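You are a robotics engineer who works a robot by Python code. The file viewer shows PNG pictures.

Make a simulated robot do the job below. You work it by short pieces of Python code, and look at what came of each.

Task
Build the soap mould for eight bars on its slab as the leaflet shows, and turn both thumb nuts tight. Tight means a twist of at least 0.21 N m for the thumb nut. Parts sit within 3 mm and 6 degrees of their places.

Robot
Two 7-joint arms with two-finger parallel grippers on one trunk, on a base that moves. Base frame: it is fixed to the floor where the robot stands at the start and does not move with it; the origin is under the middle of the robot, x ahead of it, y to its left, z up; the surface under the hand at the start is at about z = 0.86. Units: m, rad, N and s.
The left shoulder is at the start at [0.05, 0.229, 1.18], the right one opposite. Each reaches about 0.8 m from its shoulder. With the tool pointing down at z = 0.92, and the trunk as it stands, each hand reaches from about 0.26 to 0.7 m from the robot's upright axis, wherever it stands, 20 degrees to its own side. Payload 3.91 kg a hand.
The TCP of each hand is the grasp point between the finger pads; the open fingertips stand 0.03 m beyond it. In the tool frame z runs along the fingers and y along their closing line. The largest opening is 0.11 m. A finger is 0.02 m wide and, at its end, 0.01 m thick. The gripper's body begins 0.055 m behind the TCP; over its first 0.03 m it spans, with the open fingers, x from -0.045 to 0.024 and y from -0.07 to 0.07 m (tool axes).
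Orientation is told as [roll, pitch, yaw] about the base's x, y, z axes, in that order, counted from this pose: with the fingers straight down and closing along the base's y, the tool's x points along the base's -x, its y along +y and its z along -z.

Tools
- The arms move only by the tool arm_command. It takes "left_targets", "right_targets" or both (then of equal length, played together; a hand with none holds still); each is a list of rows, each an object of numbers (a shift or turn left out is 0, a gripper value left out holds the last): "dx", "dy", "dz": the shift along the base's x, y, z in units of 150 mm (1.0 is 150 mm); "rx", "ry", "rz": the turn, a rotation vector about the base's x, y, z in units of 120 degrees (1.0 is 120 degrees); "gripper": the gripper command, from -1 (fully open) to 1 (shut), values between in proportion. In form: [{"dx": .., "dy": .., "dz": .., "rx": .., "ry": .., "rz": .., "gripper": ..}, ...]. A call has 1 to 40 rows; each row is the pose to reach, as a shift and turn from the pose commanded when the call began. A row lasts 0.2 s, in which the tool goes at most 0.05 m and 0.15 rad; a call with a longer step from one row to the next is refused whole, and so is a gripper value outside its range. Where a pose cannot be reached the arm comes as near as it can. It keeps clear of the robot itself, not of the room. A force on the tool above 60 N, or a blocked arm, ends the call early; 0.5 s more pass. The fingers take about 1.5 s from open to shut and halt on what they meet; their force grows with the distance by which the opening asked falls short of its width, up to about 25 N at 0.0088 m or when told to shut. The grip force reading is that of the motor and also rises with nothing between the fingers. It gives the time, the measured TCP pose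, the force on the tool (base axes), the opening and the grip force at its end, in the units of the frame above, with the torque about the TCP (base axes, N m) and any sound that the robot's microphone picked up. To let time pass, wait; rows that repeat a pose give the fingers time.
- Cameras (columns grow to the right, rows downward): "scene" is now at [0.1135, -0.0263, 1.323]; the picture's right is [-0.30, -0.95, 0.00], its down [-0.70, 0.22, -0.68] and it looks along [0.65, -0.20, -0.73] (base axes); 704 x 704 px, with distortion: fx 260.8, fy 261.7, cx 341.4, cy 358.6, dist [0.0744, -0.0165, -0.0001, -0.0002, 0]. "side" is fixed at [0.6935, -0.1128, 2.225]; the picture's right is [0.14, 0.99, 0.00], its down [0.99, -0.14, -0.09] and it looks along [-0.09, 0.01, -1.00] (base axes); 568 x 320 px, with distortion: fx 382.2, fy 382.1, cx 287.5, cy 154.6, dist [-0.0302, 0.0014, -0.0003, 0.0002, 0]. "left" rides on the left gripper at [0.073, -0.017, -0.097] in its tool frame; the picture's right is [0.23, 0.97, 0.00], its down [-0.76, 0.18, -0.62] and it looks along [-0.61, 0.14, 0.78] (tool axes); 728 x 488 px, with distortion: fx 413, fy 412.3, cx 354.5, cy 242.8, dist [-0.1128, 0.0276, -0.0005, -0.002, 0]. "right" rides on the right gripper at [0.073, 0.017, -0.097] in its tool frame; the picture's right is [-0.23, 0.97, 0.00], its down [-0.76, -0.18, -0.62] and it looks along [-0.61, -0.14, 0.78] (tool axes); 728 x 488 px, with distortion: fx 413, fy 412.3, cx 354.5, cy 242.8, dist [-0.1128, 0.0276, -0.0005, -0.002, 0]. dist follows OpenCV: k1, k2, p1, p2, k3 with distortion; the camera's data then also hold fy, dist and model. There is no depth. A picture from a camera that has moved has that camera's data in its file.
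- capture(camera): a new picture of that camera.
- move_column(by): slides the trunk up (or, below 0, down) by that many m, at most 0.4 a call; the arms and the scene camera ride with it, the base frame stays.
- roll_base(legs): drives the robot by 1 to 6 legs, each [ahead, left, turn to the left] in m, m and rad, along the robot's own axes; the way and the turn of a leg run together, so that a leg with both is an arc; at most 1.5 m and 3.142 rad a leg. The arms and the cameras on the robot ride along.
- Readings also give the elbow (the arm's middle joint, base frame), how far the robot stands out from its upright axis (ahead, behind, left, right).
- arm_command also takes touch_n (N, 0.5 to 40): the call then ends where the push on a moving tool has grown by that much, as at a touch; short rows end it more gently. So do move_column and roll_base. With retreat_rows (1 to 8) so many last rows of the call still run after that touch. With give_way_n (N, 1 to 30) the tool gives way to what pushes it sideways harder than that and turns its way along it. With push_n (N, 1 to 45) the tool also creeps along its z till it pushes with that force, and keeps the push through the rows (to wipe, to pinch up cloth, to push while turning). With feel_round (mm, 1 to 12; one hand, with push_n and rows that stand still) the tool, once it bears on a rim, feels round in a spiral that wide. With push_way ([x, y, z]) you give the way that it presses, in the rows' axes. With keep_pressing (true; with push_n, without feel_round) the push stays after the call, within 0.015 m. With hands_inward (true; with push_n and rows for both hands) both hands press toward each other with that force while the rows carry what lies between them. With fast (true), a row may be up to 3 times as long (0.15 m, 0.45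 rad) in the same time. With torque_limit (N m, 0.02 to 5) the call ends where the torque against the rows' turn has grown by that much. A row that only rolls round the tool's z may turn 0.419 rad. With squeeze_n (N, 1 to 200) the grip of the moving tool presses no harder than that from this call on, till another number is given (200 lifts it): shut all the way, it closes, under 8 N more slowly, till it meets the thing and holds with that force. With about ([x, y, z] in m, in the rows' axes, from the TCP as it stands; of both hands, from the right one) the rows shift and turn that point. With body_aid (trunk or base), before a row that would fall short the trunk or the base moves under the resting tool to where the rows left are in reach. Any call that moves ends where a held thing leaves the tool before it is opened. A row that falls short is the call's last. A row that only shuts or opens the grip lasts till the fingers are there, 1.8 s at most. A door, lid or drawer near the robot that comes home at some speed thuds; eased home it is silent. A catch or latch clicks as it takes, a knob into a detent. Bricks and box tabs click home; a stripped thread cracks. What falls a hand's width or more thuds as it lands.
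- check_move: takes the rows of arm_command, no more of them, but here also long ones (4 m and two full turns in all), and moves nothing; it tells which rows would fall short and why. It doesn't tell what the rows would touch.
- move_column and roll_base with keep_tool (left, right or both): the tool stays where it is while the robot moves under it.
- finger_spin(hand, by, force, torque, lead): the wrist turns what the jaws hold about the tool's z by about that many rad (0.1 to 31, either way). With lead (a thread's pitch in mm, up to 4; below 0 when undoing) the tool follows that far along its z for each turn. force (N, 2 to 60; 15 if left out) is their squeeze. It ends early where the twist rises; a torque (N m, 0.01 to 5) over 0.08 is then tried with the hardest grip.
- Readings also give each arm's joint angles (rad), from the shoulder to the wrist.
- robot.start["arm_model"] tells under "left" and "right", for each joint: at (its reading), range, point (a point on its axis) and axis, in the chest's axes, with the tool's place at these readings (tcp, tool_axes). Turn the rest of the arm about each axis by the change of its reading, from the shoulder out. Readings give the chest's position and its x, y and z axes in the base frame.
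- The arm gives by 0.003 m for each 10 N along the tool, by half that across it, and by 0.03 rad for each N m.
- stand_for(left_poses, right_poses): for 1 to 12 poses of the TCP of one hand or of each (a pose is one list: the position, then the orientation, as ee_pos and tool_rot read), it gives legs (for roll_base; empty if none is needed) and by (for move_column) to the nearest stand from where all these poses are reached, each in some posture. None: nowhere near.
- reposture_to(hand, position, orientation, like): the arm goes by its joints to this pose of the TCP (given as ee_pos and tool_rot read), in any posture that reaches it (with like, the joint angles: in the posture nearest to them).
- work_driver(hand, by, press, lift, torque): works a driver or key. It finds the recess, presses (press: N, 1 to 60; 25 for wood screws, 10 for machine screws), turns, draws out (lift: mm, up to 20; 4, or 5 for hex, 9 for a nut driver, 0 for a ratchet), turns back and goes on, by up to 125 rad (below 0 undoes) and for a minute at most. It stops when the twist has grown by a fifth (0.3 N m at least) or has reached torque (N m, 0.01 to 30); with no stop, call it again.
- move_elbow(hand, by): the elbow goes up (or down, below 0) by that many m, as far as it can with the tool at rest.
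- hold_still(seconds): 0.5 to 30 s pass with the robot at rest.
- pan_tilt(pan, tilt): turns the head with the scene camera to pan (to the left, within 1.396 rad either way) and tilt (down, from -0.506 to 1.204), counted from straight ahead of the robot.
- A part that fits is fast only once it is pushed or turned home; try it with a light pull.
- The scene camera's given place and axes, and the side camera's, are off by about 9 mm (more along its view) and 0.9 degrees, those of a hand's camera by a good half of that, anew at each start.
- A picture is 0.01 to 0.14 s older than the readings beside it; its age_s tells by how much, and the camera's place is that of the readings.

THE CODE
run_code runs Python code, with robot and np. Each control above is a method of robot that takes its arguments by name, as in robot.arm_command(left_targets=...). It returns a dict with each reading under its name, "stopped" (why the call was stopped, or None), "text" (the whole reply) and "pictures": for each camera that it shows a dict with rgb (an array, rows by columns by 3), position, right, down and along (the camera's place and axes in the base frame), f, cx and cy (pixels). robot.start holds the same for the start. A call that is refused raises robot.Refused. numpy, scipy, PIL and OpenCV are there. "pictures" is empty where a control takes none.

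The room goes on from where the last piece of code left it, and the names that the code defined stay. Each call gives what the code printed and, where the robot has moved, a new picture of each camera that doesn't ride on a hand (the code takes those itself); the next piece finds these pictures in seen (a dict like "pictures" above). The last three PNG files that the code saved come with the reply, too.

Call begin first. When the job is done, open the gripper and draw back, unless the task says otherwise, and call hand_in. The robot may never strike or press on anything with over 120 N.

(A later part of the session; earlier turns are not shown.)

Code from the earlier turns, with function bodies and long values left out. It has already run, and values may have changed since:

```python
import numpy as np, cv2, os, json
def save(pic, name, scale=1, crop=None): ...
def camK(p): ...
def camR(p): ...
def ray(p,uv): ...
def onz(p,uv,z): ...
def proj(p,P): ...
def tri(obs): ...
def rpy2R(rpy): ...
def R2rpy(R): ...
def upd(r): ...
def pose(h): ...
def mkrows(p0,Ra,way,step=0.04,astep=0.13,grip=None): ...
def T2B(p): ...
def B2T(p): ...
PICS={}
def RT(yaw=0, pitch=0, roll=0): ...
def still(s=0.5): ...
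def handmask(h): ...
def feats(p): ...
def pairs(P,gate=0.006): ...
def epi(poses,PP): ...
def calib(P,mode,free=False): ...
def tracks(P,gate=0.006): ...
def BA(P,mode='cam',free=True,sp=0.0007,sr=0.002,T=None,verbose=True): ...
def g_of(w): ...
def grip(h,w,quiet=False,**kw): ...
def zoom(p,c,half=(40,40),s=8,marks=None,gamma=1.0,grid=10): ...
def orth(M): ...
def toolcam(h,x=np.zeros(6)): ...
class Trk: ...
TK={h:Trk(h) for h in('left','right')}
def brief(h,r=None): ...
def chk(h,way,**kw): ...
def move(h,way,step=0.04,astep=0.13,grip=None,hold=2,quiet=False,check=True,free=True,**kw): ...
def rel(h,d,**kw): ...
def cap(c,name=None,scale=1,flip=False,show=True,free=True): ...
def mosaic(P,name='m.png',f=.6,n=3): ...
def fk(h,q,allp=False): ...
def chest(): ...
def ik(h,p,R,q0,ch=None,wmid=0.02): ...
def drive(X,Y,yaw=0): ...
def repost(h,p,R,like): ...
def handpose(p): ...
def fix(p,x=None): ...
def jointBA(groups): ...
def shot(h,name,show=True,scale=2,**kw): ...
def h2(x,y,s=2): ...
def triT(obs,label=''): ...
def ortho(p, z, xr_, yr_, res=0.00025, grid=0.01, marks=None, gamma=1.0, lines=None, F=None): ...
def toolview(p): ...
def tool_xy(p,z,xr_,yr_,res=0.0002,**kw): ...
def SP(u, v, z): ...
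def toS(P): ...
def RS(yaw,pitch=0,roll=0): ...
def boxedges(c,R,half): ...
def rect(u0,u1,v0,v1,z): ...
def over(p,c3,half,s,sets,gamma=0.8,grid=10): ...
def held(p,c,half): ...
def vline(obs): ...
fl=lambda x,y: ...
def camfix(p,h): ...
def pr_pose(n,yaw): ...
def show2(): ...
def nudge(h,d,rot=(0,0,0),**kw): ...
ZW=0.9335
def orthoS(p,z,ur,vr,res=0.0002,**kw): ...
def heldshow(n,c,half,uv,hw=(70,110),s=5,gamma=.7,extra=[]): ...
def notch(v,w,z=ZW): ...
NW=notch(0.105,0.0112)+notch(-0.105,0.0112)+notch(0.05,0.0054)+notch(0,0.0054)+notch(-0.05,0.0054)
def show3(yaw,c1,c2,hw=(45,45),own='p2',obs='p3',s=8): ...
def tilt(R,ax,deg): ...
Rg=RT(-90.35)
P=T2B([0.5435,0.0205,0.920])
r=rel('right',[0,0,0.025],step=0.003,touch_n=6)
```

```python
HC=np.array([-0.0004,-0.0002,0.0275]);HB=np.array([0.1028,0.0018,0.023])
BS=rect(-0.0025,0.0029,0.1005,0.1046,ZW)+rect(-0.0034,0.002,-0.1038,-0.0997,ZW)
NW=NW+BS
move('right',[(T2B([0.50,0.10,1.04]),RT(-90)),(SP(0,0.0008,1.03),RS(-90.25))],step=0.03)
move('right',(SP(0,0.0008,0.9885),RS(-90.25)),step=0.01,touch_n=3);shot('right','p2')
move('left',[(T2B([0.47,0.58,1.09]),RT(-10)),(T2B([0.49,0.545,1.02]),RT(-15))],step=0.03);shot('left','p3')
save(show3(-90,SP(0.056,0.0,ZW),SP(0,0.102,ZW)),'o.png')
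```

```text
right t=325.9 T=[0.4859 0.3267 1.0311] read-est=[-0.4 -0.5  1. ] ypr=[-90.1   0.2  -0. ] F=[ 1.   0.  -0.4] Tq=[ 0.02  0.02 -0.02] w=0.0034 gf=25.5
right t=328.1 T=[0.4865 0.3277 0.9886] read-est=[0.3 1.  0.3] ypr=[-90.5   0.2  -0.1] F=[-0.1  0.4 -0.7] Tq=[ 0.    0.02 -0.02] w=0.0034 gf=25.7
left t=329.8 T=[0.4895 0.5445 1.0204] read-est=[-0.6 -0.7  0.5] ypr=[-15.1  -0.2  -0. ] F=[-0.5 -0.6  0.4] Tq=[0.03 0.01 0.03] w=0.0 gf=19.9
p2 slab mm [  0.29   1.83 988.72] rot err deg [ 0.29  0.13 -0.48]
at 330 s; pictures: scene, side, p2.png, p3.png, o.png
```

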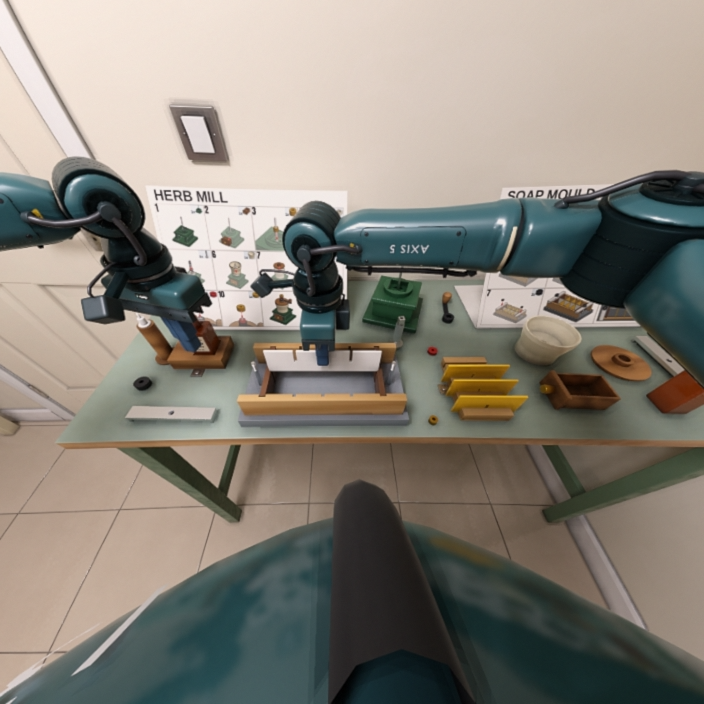

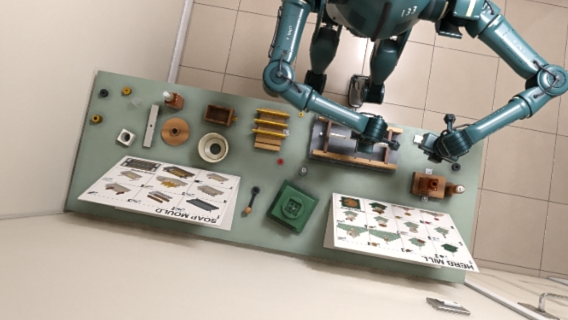

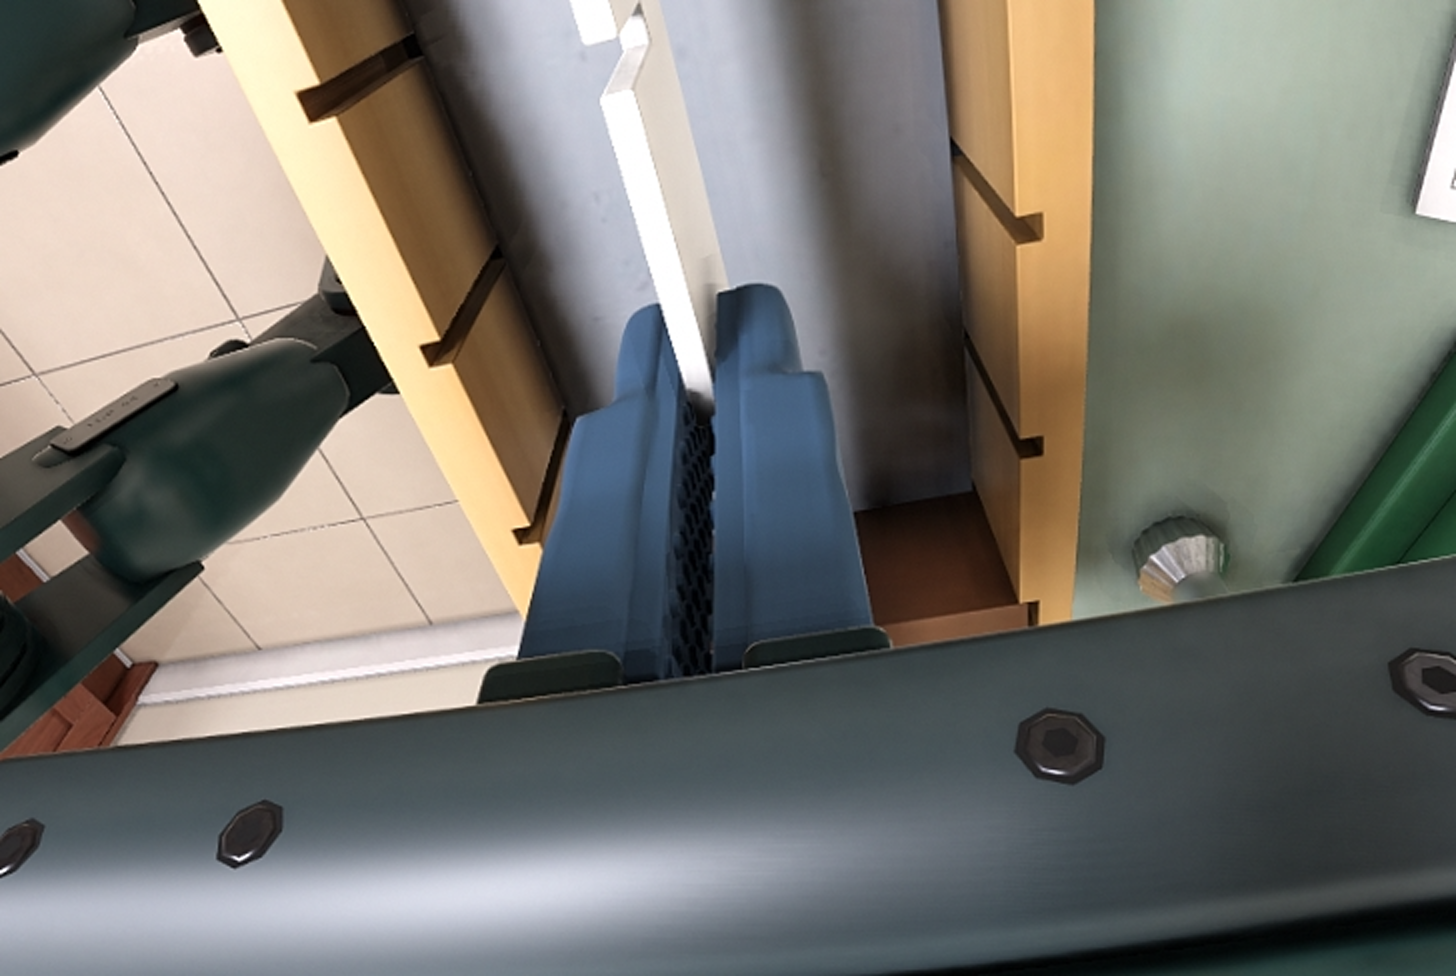

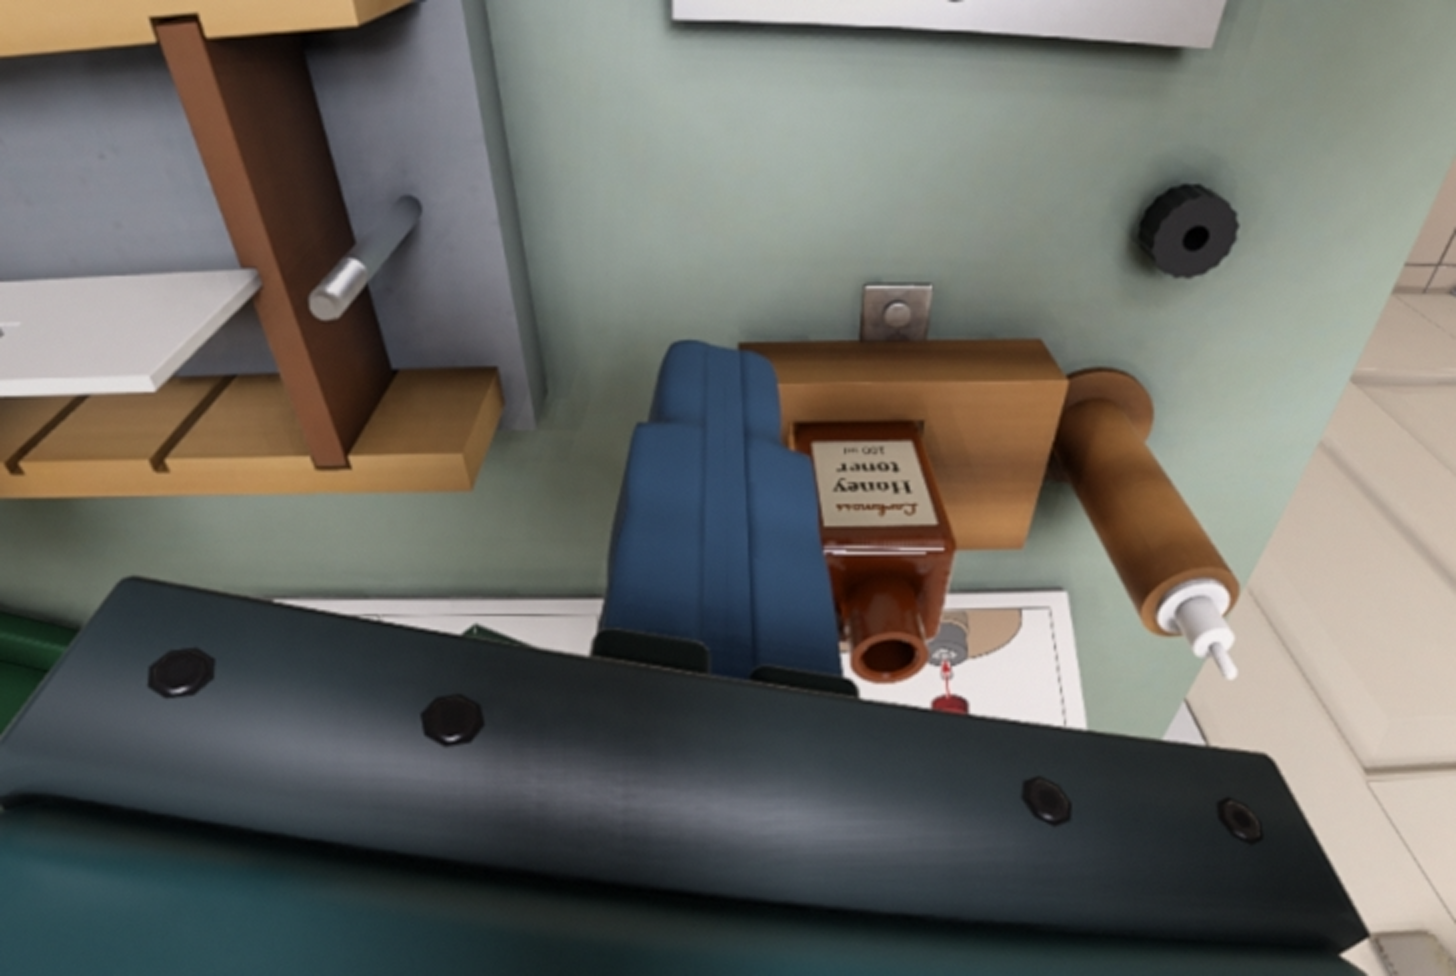

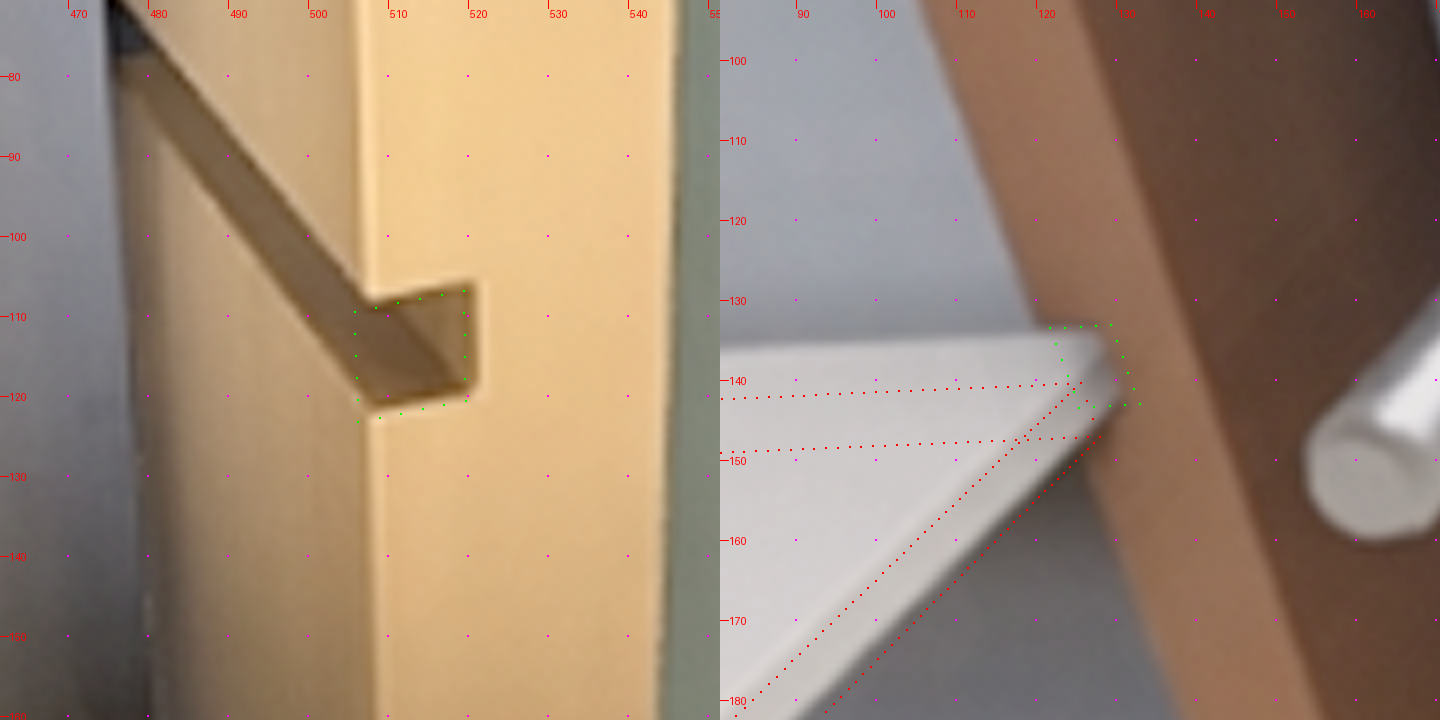

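```python
r=nudge('right',[0,-0.7,-10],step=0.001,touch_n=3)
shot('right','p2',False);pr_pose('p2',-90)
if not r['stopped']:
    r=nudge('right',[0,0,-40],step=0.002,touch_n=4)
    shot('right','p2',False,free=False);pr_pose('p2',-90)
shot('left','p3');save(PICS['p2']['rgb'],'p2.png',2)
```

```text
right t=332.6 T=[0.4864 0.3267 0.9783] read-est=[-0.2 -1.8 -1.4] ypr=[-90.6   0.1  -0.1] F=[-1.  -0.1  0.5] Tq=[-0.    0.01 -0.01] w=0.0034 gf=25.4
p2 slab mm [  0.46  -0.83 978.  ] rot err deg [-0.21  0.07 -0.45]
right t=337.1 T=[0.4874 0.3274 0.9455] read-est=[0. 0. 0.] ypr=[-90.5  -0.2  -0.1] F=[-0.6  0.4 -0.2] Tq=[0.08 0.04 0.01] w=0.0034 gf=24.7 STOPPED: stopped in row 20 (right hand): the force on the tool changed by as much as was asked; the commanded pose now lies on the row's line, as far along as the tool got
p2 slab mm [  1.37   1.41 945.27] rot err deg [-0.13  0.06 -0.38]
at 337 s; pictures: scene, side, p3.png, p2.png
```

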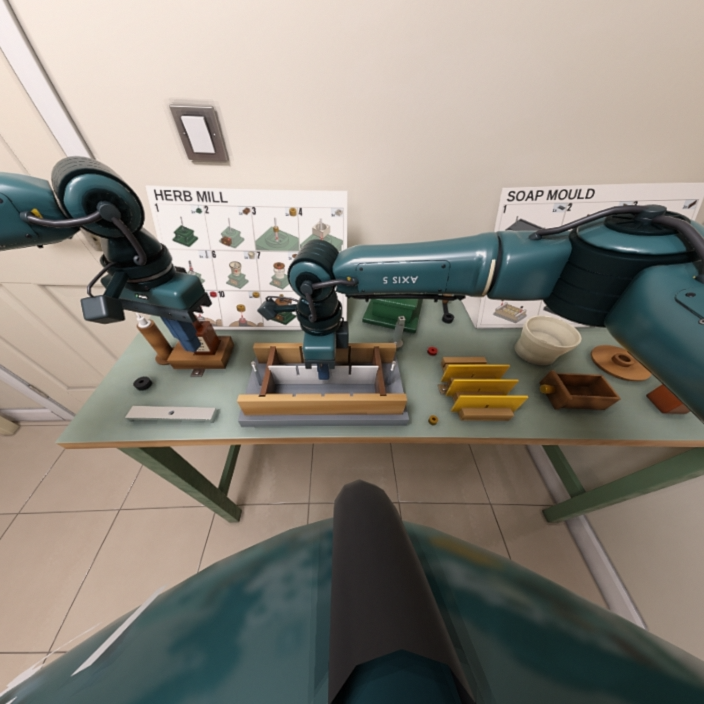

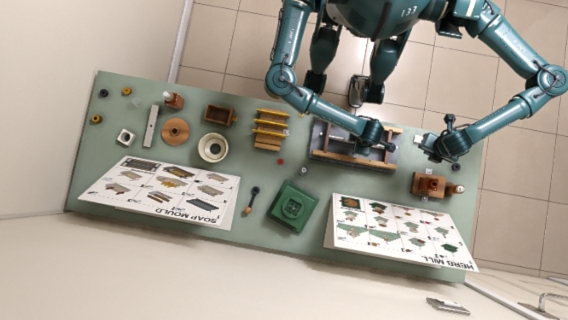

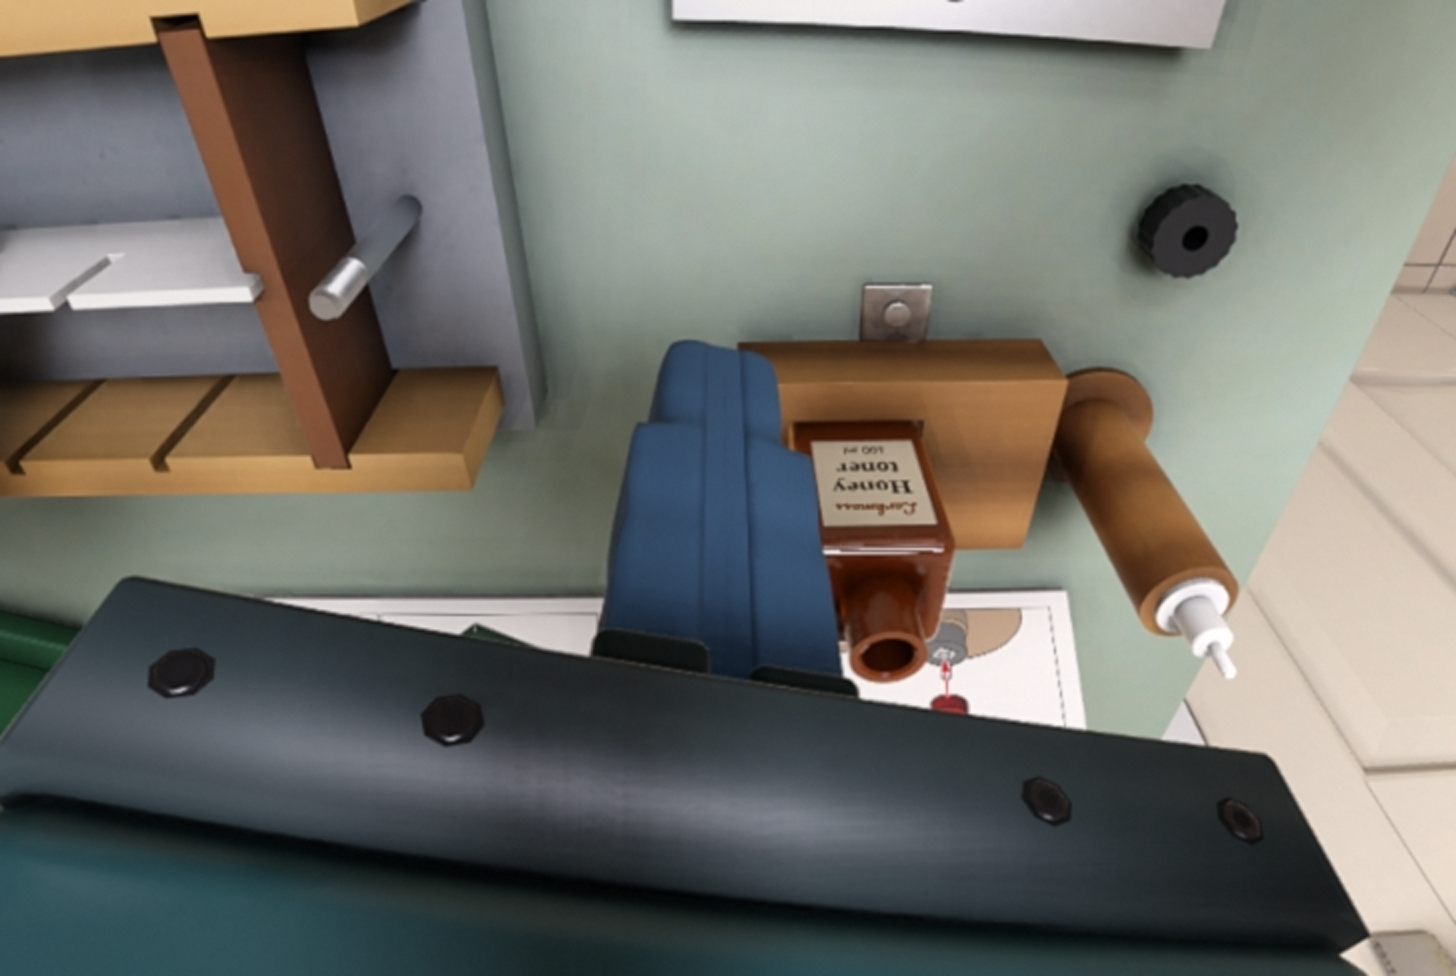

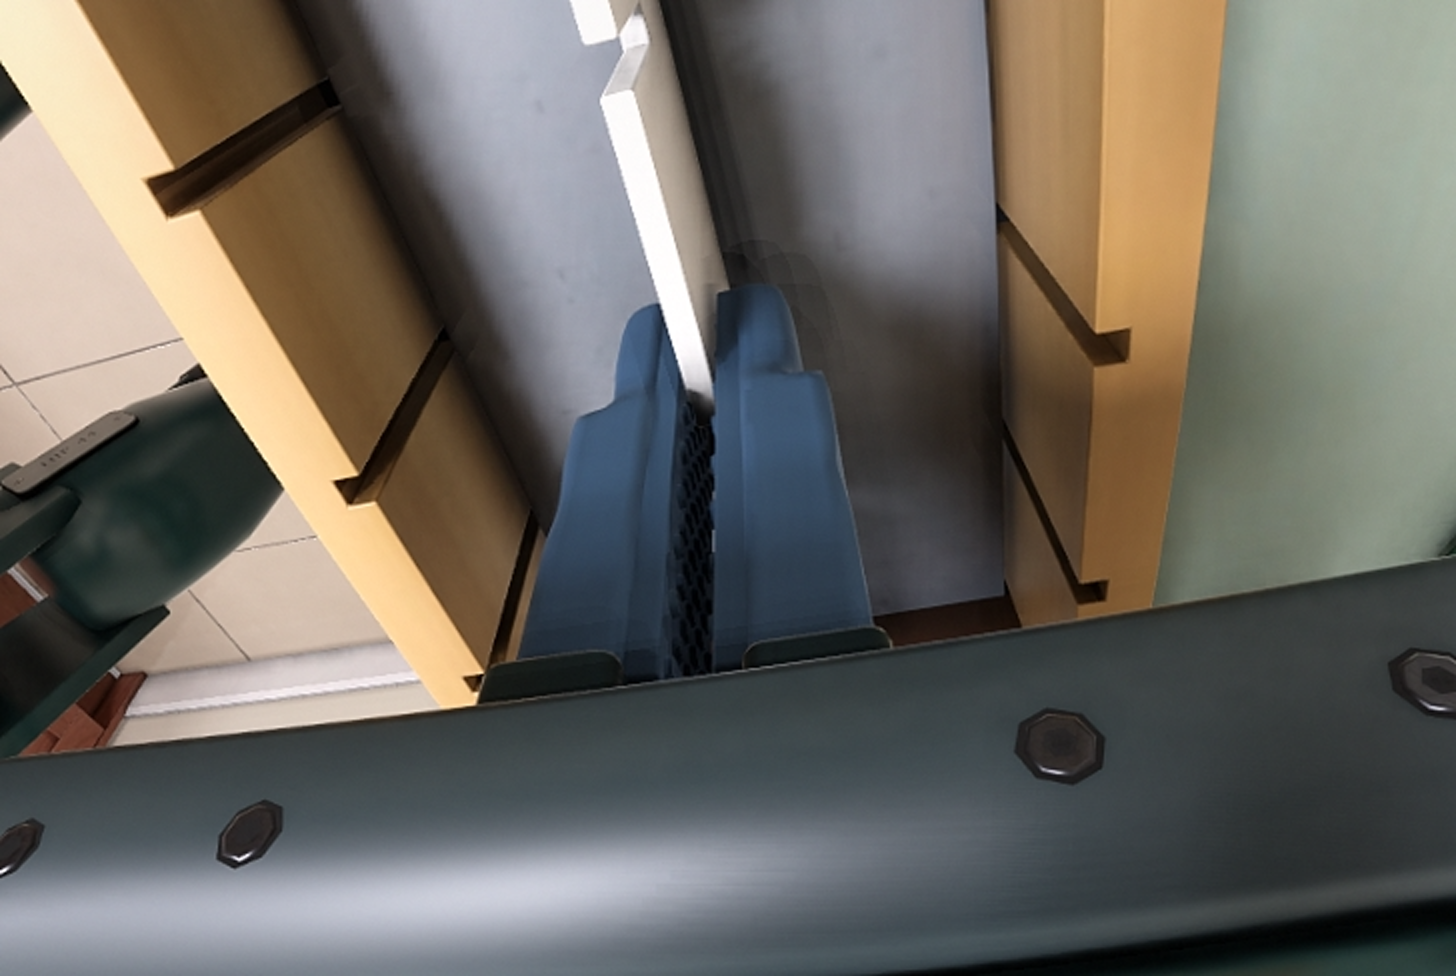

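```python
grip('right',0.018);still(0.5)
r=rel('right',[0,0,0.05],step=0.015,touch_n=4)
shot('left','p3',False)
move('left',[(T2B([0.47,0.58,1.09]),RT(-10)),(T2B([0.44,0.62,1.12]),RT(0))])
move('right',(SP(0.0,0.0,1.02),RS(-90)),grip=-1,hold=5);shot('right','m1',False)
move('right',(SP(0.01,0.0,1.03),RS(5)),astep=0.14);shot('right','m2')
save(np.hstack([orthoS('m2',0.94,(-0.03,0.07),(-0.12,0.12),0.00017)]),'o1.png')
```

```text
right t=337.6 T=[0.4874 0.3274 0.9455] read-est=[-0.1 -0.  -0.1] ypr=[-90.5  -0.2  -0.1] F=[ 0.1 -0.1 -0.2] Tq=[0.03 0.01 0.  ] w=0.0182 gf=0.1
right t=340.8 T=[0.4869 0.3261 0.9949] read-est=[-0.5 -1.3 -0.6] ypr=[-90.5  -0.2  -0.1] F=[ 0.9 -0.2 -0.3] Tq=[ 0.02 -0.03  0.02] w=0.0182 gf=0.0
left t=342.3 T=[0.4399 0.6195 1.1204] read-est=[-0.2 -0.9  0.6] ypr=[ 0.  -0.   0.1] F=[ 0.3 -0.6  0.1] Tq=[-0.    0.03  0.05] w=0.0 gf=20.0
right t=343.6 T=[0.4866 0.3262 1.0197] read-est=[ 0.5 -0.5 -0.6] ypr=[-90.2   0.1   0. ] F=[ 0.7  0.4 -0.4] Tq=[ 0.01 -0.01 -0.03] w=0.1098 gf=0.1
right t=346.4 T=[0.4963 0.3266 1.0299] read-est=[-0.   0.4 -0.2] ypr=[ 4.7  0.  -0.1] F=[ 0.3 -0.2  0.1] Tq=[0. 0. 0.] w=0.1098 gf=0.0
at 346 s; pictures: scene, side, m2.png, o1.png
```

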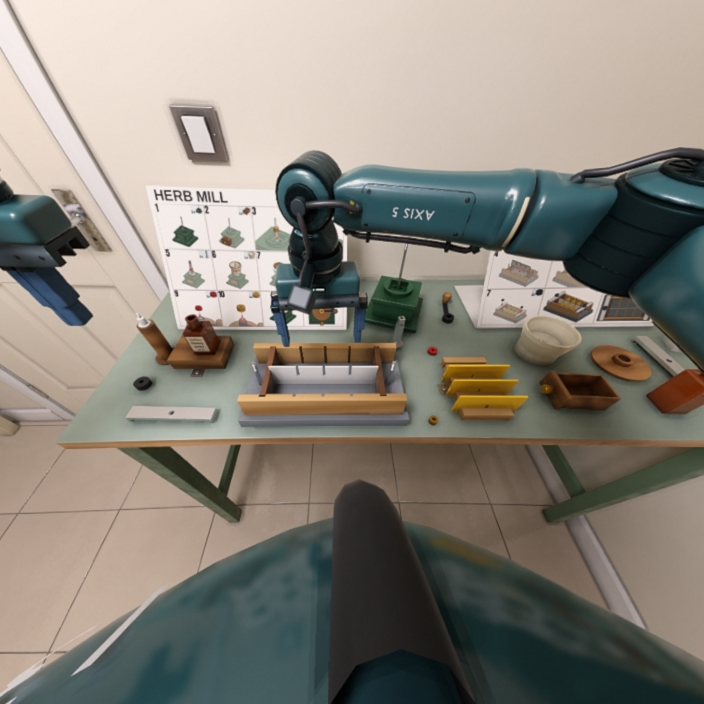

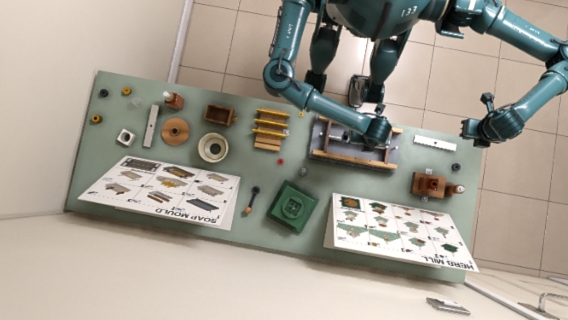

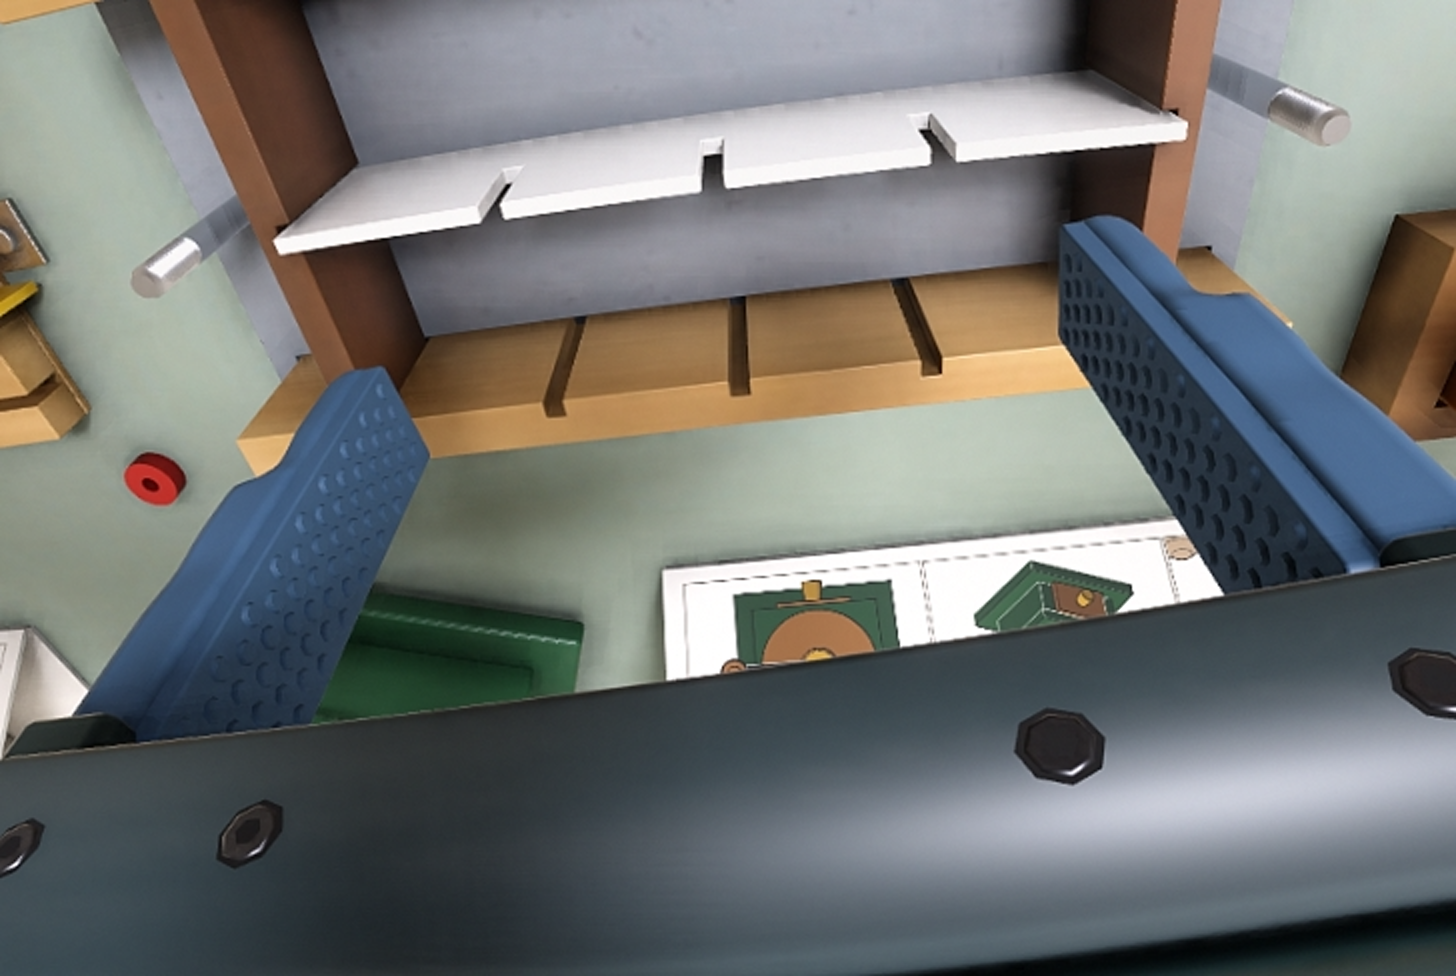

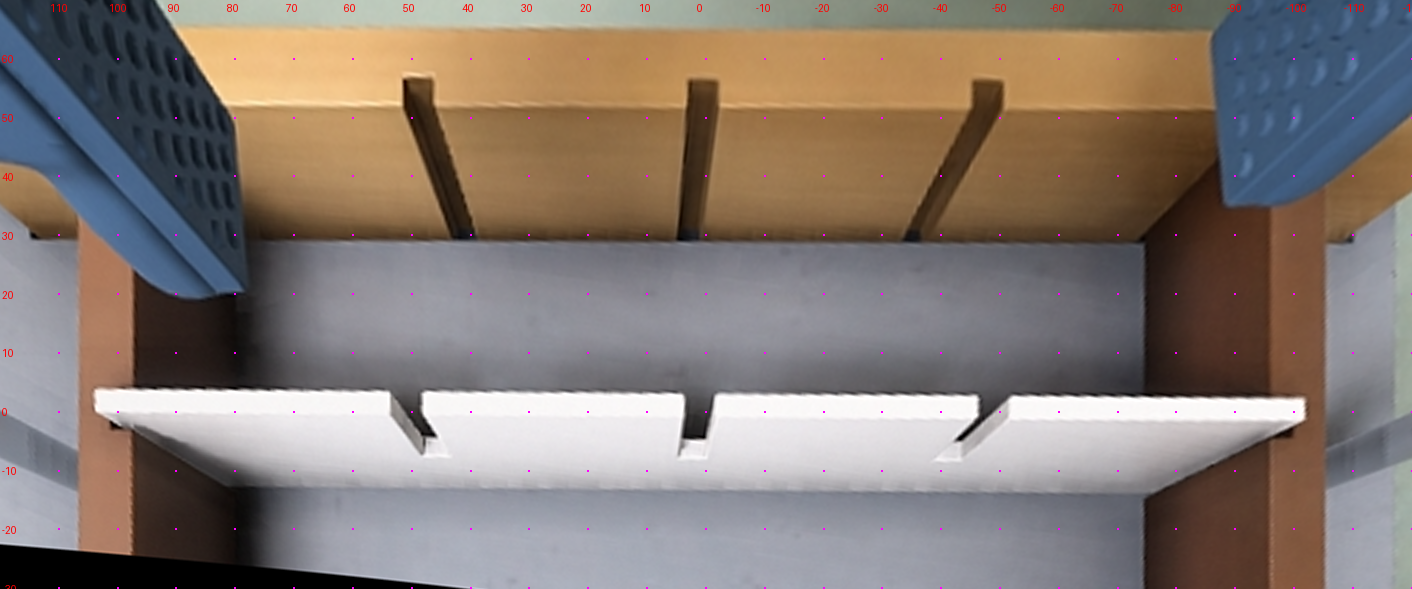

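```python
def goto_cross(X):
    Rg=RT(-90.35);P=T2B([X,0.0207,0.920])+Rg[:,0]*0.028
    move('right',(TK['right'].p*[1,1,0]+[0,0,1.03],None),quiet=True)
    move('right',(P+[0,0,0.10],Rg),astep=0.14,grip=g_of(0.02))
    move('right',(P+[0,0,0.04],Rg),step=0.02,quiet=True);shot('right','g1',False)
    r=move('right',(P,Rg),step=0.02,touch_n=3);assert not r['stopped']
    shot('right','g2',False);print(B2T(PICS['g2']['P']))
def yellow_y(n,z=0.0045,x0=0.005,x1=0.028):
    im=tool_xy(n,z,(x0,x1),(-0.008,0.008),0.00005,grid=None).astype(float)
    prof=im[...,0].mean(0);ys=0.008-(np.arange(len(prof))+0.5)*0.00005
    from scipy.ndimage import gaussian_filter1d as gf
    d=gf(prof,2,order=1);k=int(0.0036/0.00005)
    s=d[:-k]-d[k:];i=np.argmax(s);return (ys[i]+ys[i+k])/2
goto_cross(0.5075)
print(yellow_y('g2'))
save(np.hstack([tool_xy('g1',0.044,(-0.07,0.07),(-0.03,0.03),0.00015),tool_xy('g2',0.0045,(-0.07,0.07),(-0.03,0.03),0.00015)]),'o.png')
```

```text
right t=350.1 T=[0.5077 0.0487 1.0198] read-est=[ 0.   0.  -0.1] ypr=[-90.3  -0.1   0.2] F=[-0.7 -0.1 -1.4] Tq=[-0.02  0.03  0.01] w=0.0205 gf=0.1
right t=353.4 T=[0.5077 0.0486 0.9202] read-est=[ 0.2 -0.4  0.5] ypr=[-90.3   0.    0. ] F=[ 0.9  0.4 -0.4] Tq=[-0.01 -0.01 -0.01] w=0.0205 gf=0.0
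[0.5079 0.0487 0.9207]
-0.00022500000000000037
at 353 s; pictures: scene, side, o.png
```

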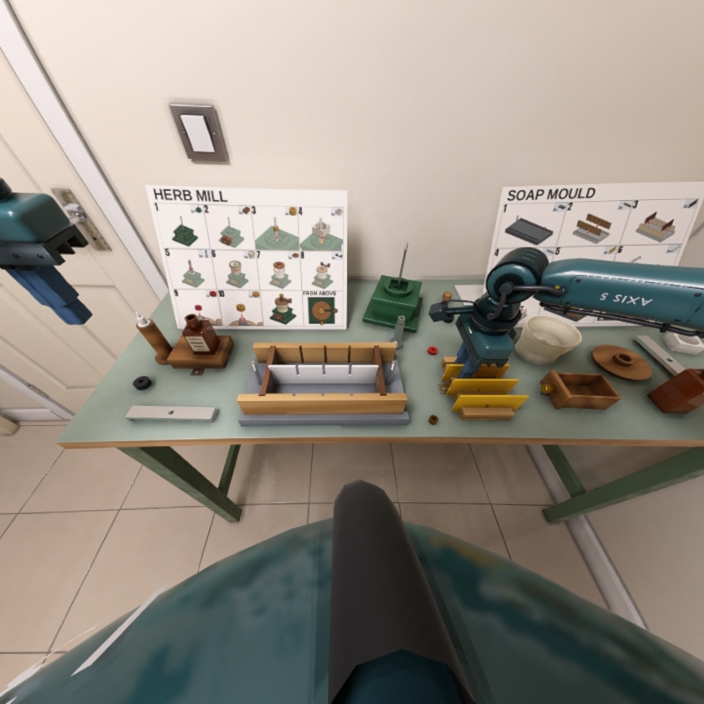

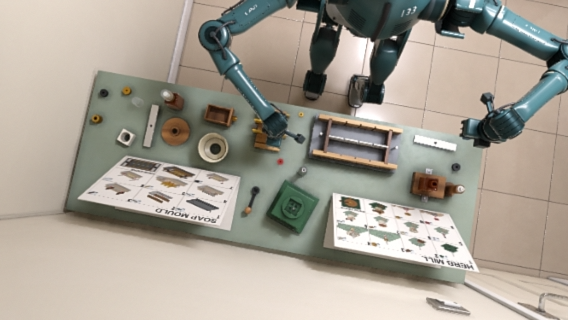

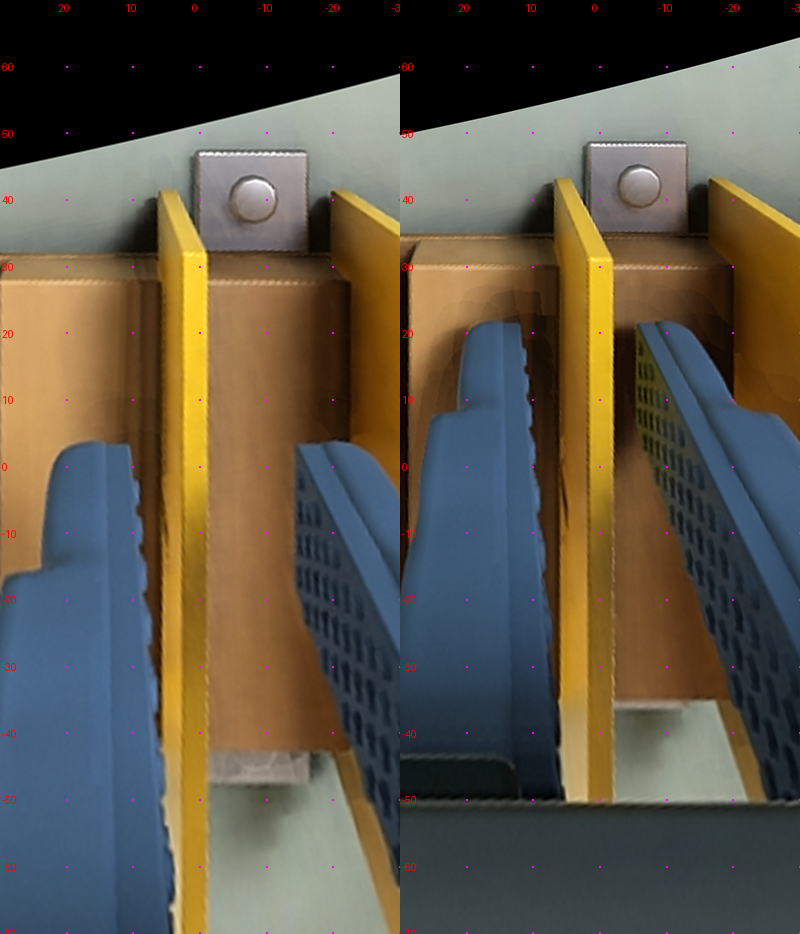

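```python
def lift_cross():
    grip('right',0.0);still(0.5);shot('right','g3',False,free=False)
    r=rel('right',[0,0,0.025],step=0.003,touch_n=6);assert not r['stopped']
    rel('right',[0,0,0.085],step=0.03,quiet=True);shot('right','g4',False)
def hover_cross(v,u=0.0008):
    move('right',(T2B([0.47,0.16,1.03]),RT(-45)),astep=0.14,hold=0,quiet=True)
    move('right',(SP(u+HC[0],v,1.03),RS(0)),astep=0.14,quiet=True)
    move('right',(SP(u+HC[0],v,1.0),RS(0)),step=0.01,quiet=True);shot('right','p1',False)
    r=move('right',(SP(u+HC[0],v,0.9925),RS(0)),step=0.002,touch_n=3);shot('right','p2',False)
HC=np.array([-0.0275,-0.0002,0.0305]);HB=np.array([0.05875,0.0018,0.026])
lift_cross();hover_cross(0.0505)
save(PICS['p2']['rgb'],'p2.png',2)
def show4(v):
    W=held(PICS['p2'],HC,HB);pr_pose('p2',0)
    LD=sum([rect(-0.0005,0.0031,vv+0.001-0.0027,vv+0.001+0.0027,0.94) for vv in(-0.05,0,0.05)],[])
    return np.hstack([over('p2',SP(-0.056,v,ZW),(40,45),9,[(NW,(0,255,0)),(W,(255,0,0))],gamma=.8),over('p2',SP(0.0013,v-0.05 if v>-0.01 else v+0.05,0.94),(40,45),9,[(LD,(0,255,0))],gamma=1.2)])
save(show4(0.05),'o.png')
```

```text
right t=354.2 T=[0.5078 0.0487 0.9203] read-est=[ 0.2 -0.5  0.4] ypr=[-90.3   0.   -0. ] F=[ 0.4 -0.8  0.6] Tq=[ 0.02 -0.02 -0.04] w=0.0032 gf=25.0
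right t=357.1 T=[0.5078 0.0488 0.9454] read-est=[0.1 0.7 0. ] ypr=[-90.2   0.   -0.1] F=[ 1.3 -0.3  0.5] Tq=[ 0.01 -0.01 -0.02] w=0.0029 gf=25.3
right t=364.4 T=[0.4595 0.3767 0.9925] read-est=[-1.1 -1.1  0.1] ypr=[-0.2  0.1 -0.1] F=[ 0.3  0.2 -0.2] Tq=[-0.01  0.02  0.  ] w=0.0029 gf=24.8
p2 slab mm [-27.63  49.94 992.59] rot err deg [-0.18  0.33  0.03]
at 364 s; pictures: scene, side, p2.png, o.png
```

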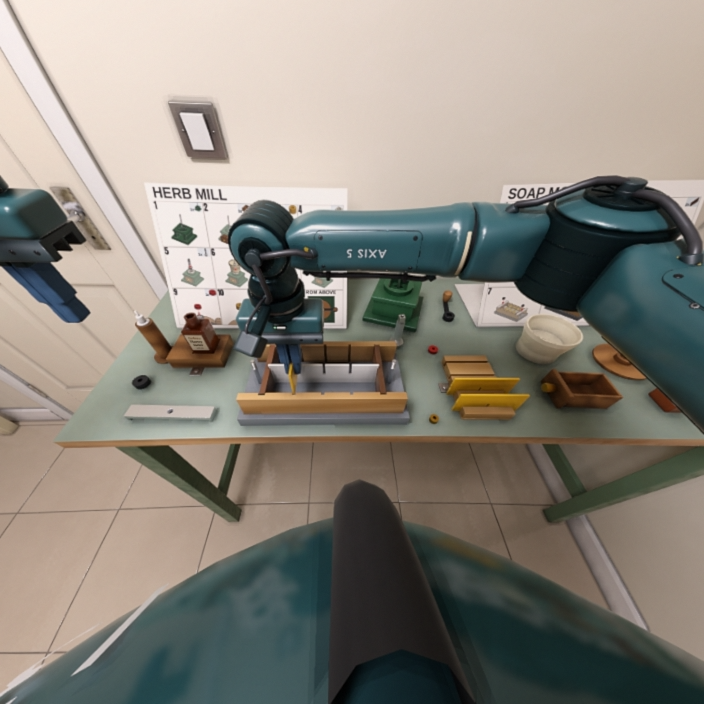

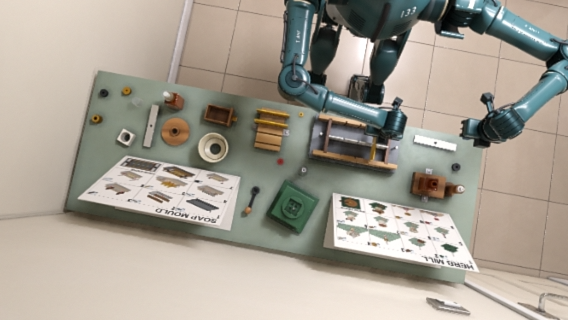

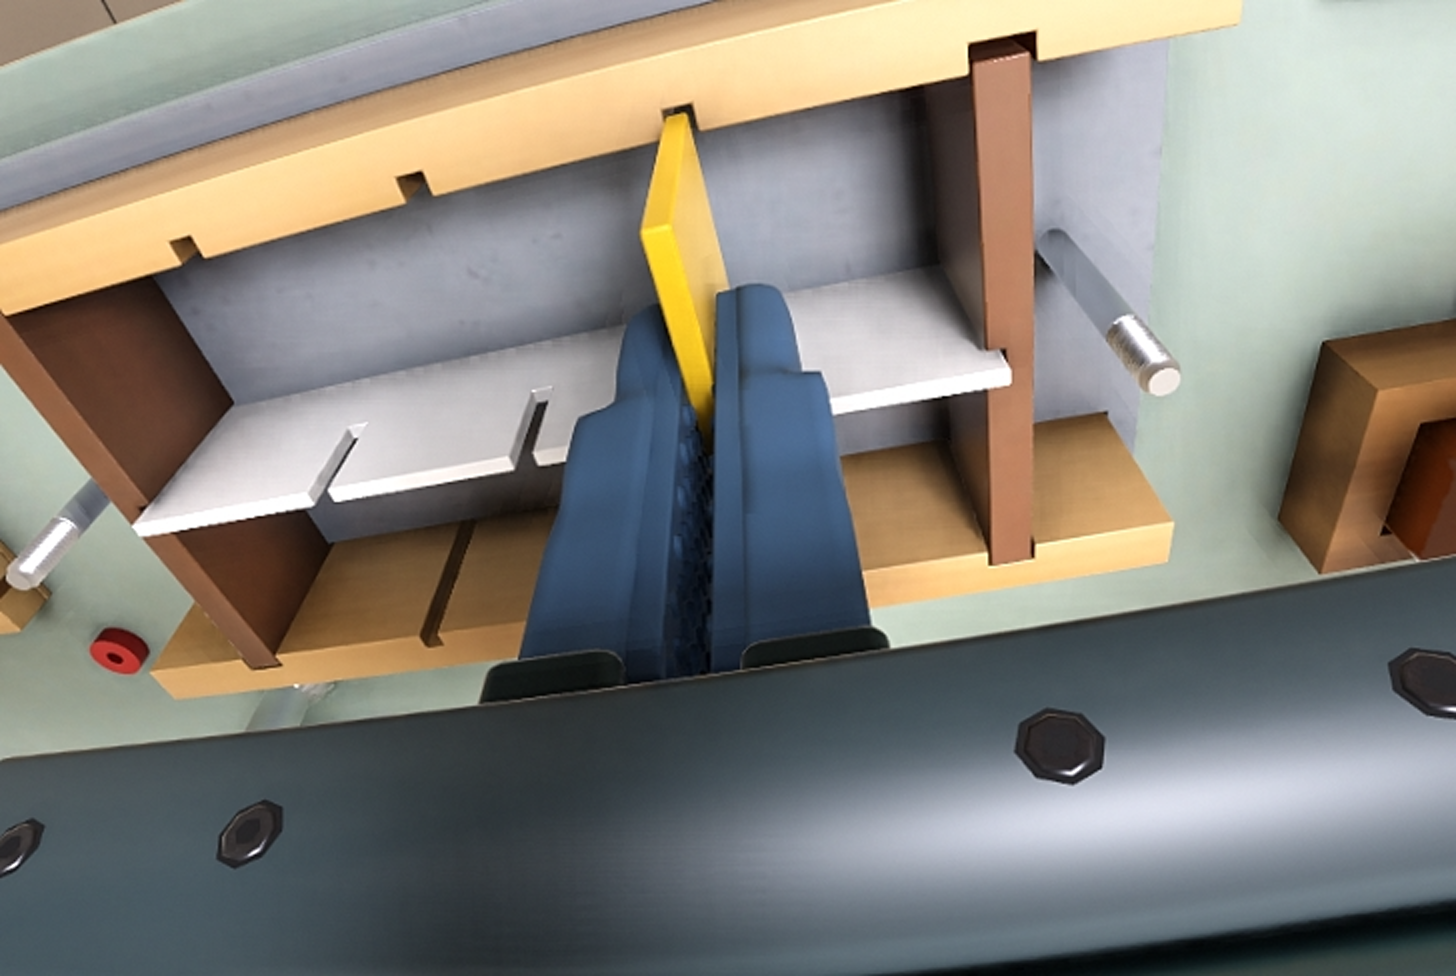

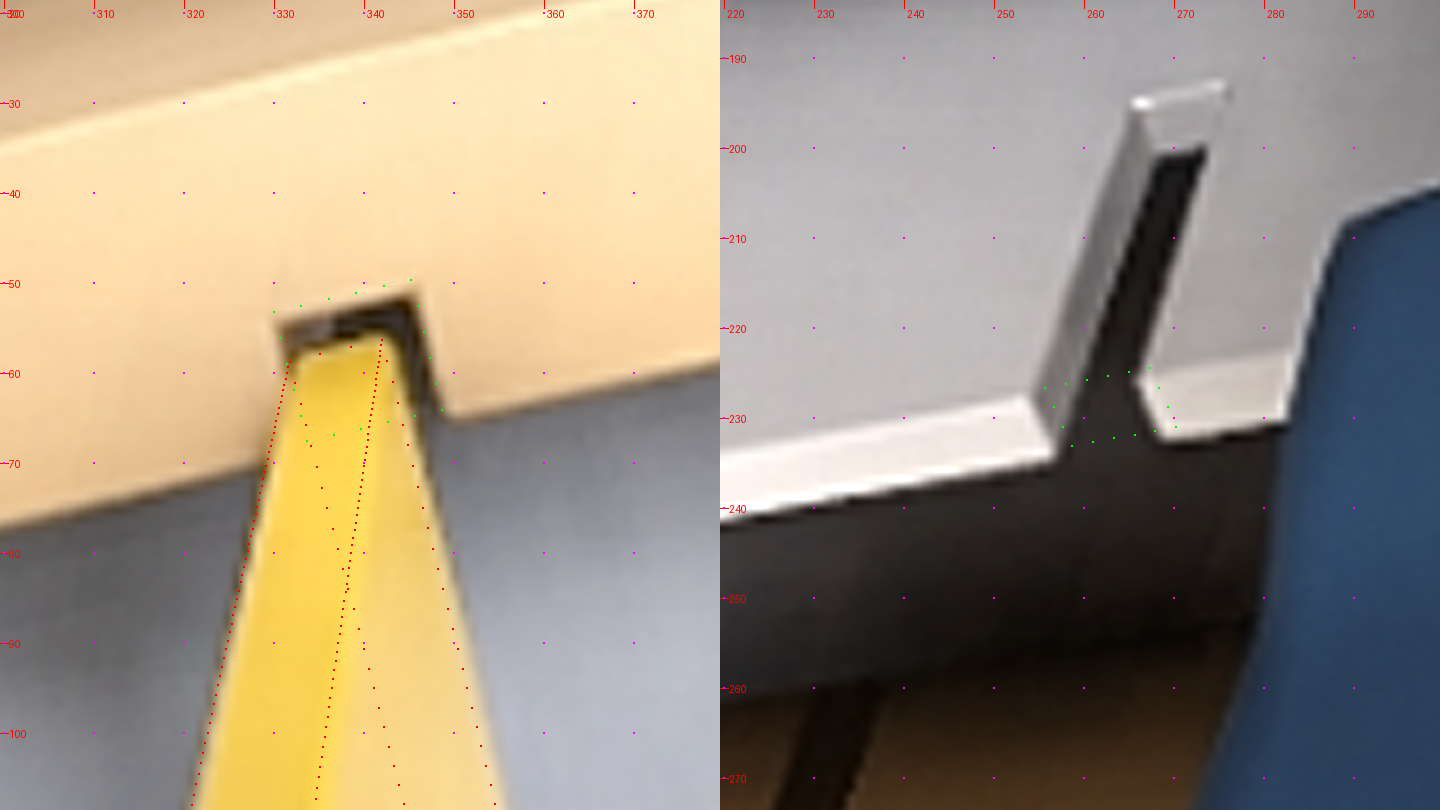

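```python
def sink_cross(du,dv):
    r=nudge('right',[du,dv,-1],touch_n=3,quiet=True)
    if not r['stopped']: r=nudge('right',[0,0,-8],step=0.001,touch_n=3)
    shot('right','p2',False,free=False);pr_pose('p2',0)
    if not r['stopped']:
        r=nudge('right',[0,0,-43],step=0.0015,touch_n=3.5)
        shot('right','p2',False,free=False);pr_pose('p2',0)
    save(PICS['p2']['rgb'],'p2.png',2)
sink_cross(1.0,0.5)
```

```text
right t=367.6 T=[0.4603 0.377  0.9836] read-est=[ 0.  -0.6  0.3] ypr=[-0.1  0.2 -0.1] F=[ 0.3 -0.5 -0.7] Tq=[0.02 0.02 0.  ] w=0.0029 gf=24.7
p2 slab mm [-25.78  50.41 983.6 ] rot err deg [-0.2   0.26  0.06]
right t=373.9 T=[0.4597 0.3771 0.9443] read-est=[0. 0. 0.] ypr=[-0.1  0.2 -0.2] F=[-1.   0.5 -0.5] Tq=[-0.02 -0.04 -0.03] w=0.0029 gf=24.7 STOPPED: stopped in row 29 (right hand): the force on the tool changed by as much as was asked; the commanded pose now lies on the row's line, as far along as the tool got
p2 slab mm [-26.04  50.48 944.56] rot err deg [-0.19  0.19  0.03]
at 374 s; pictures: scene, side, p2.png
```

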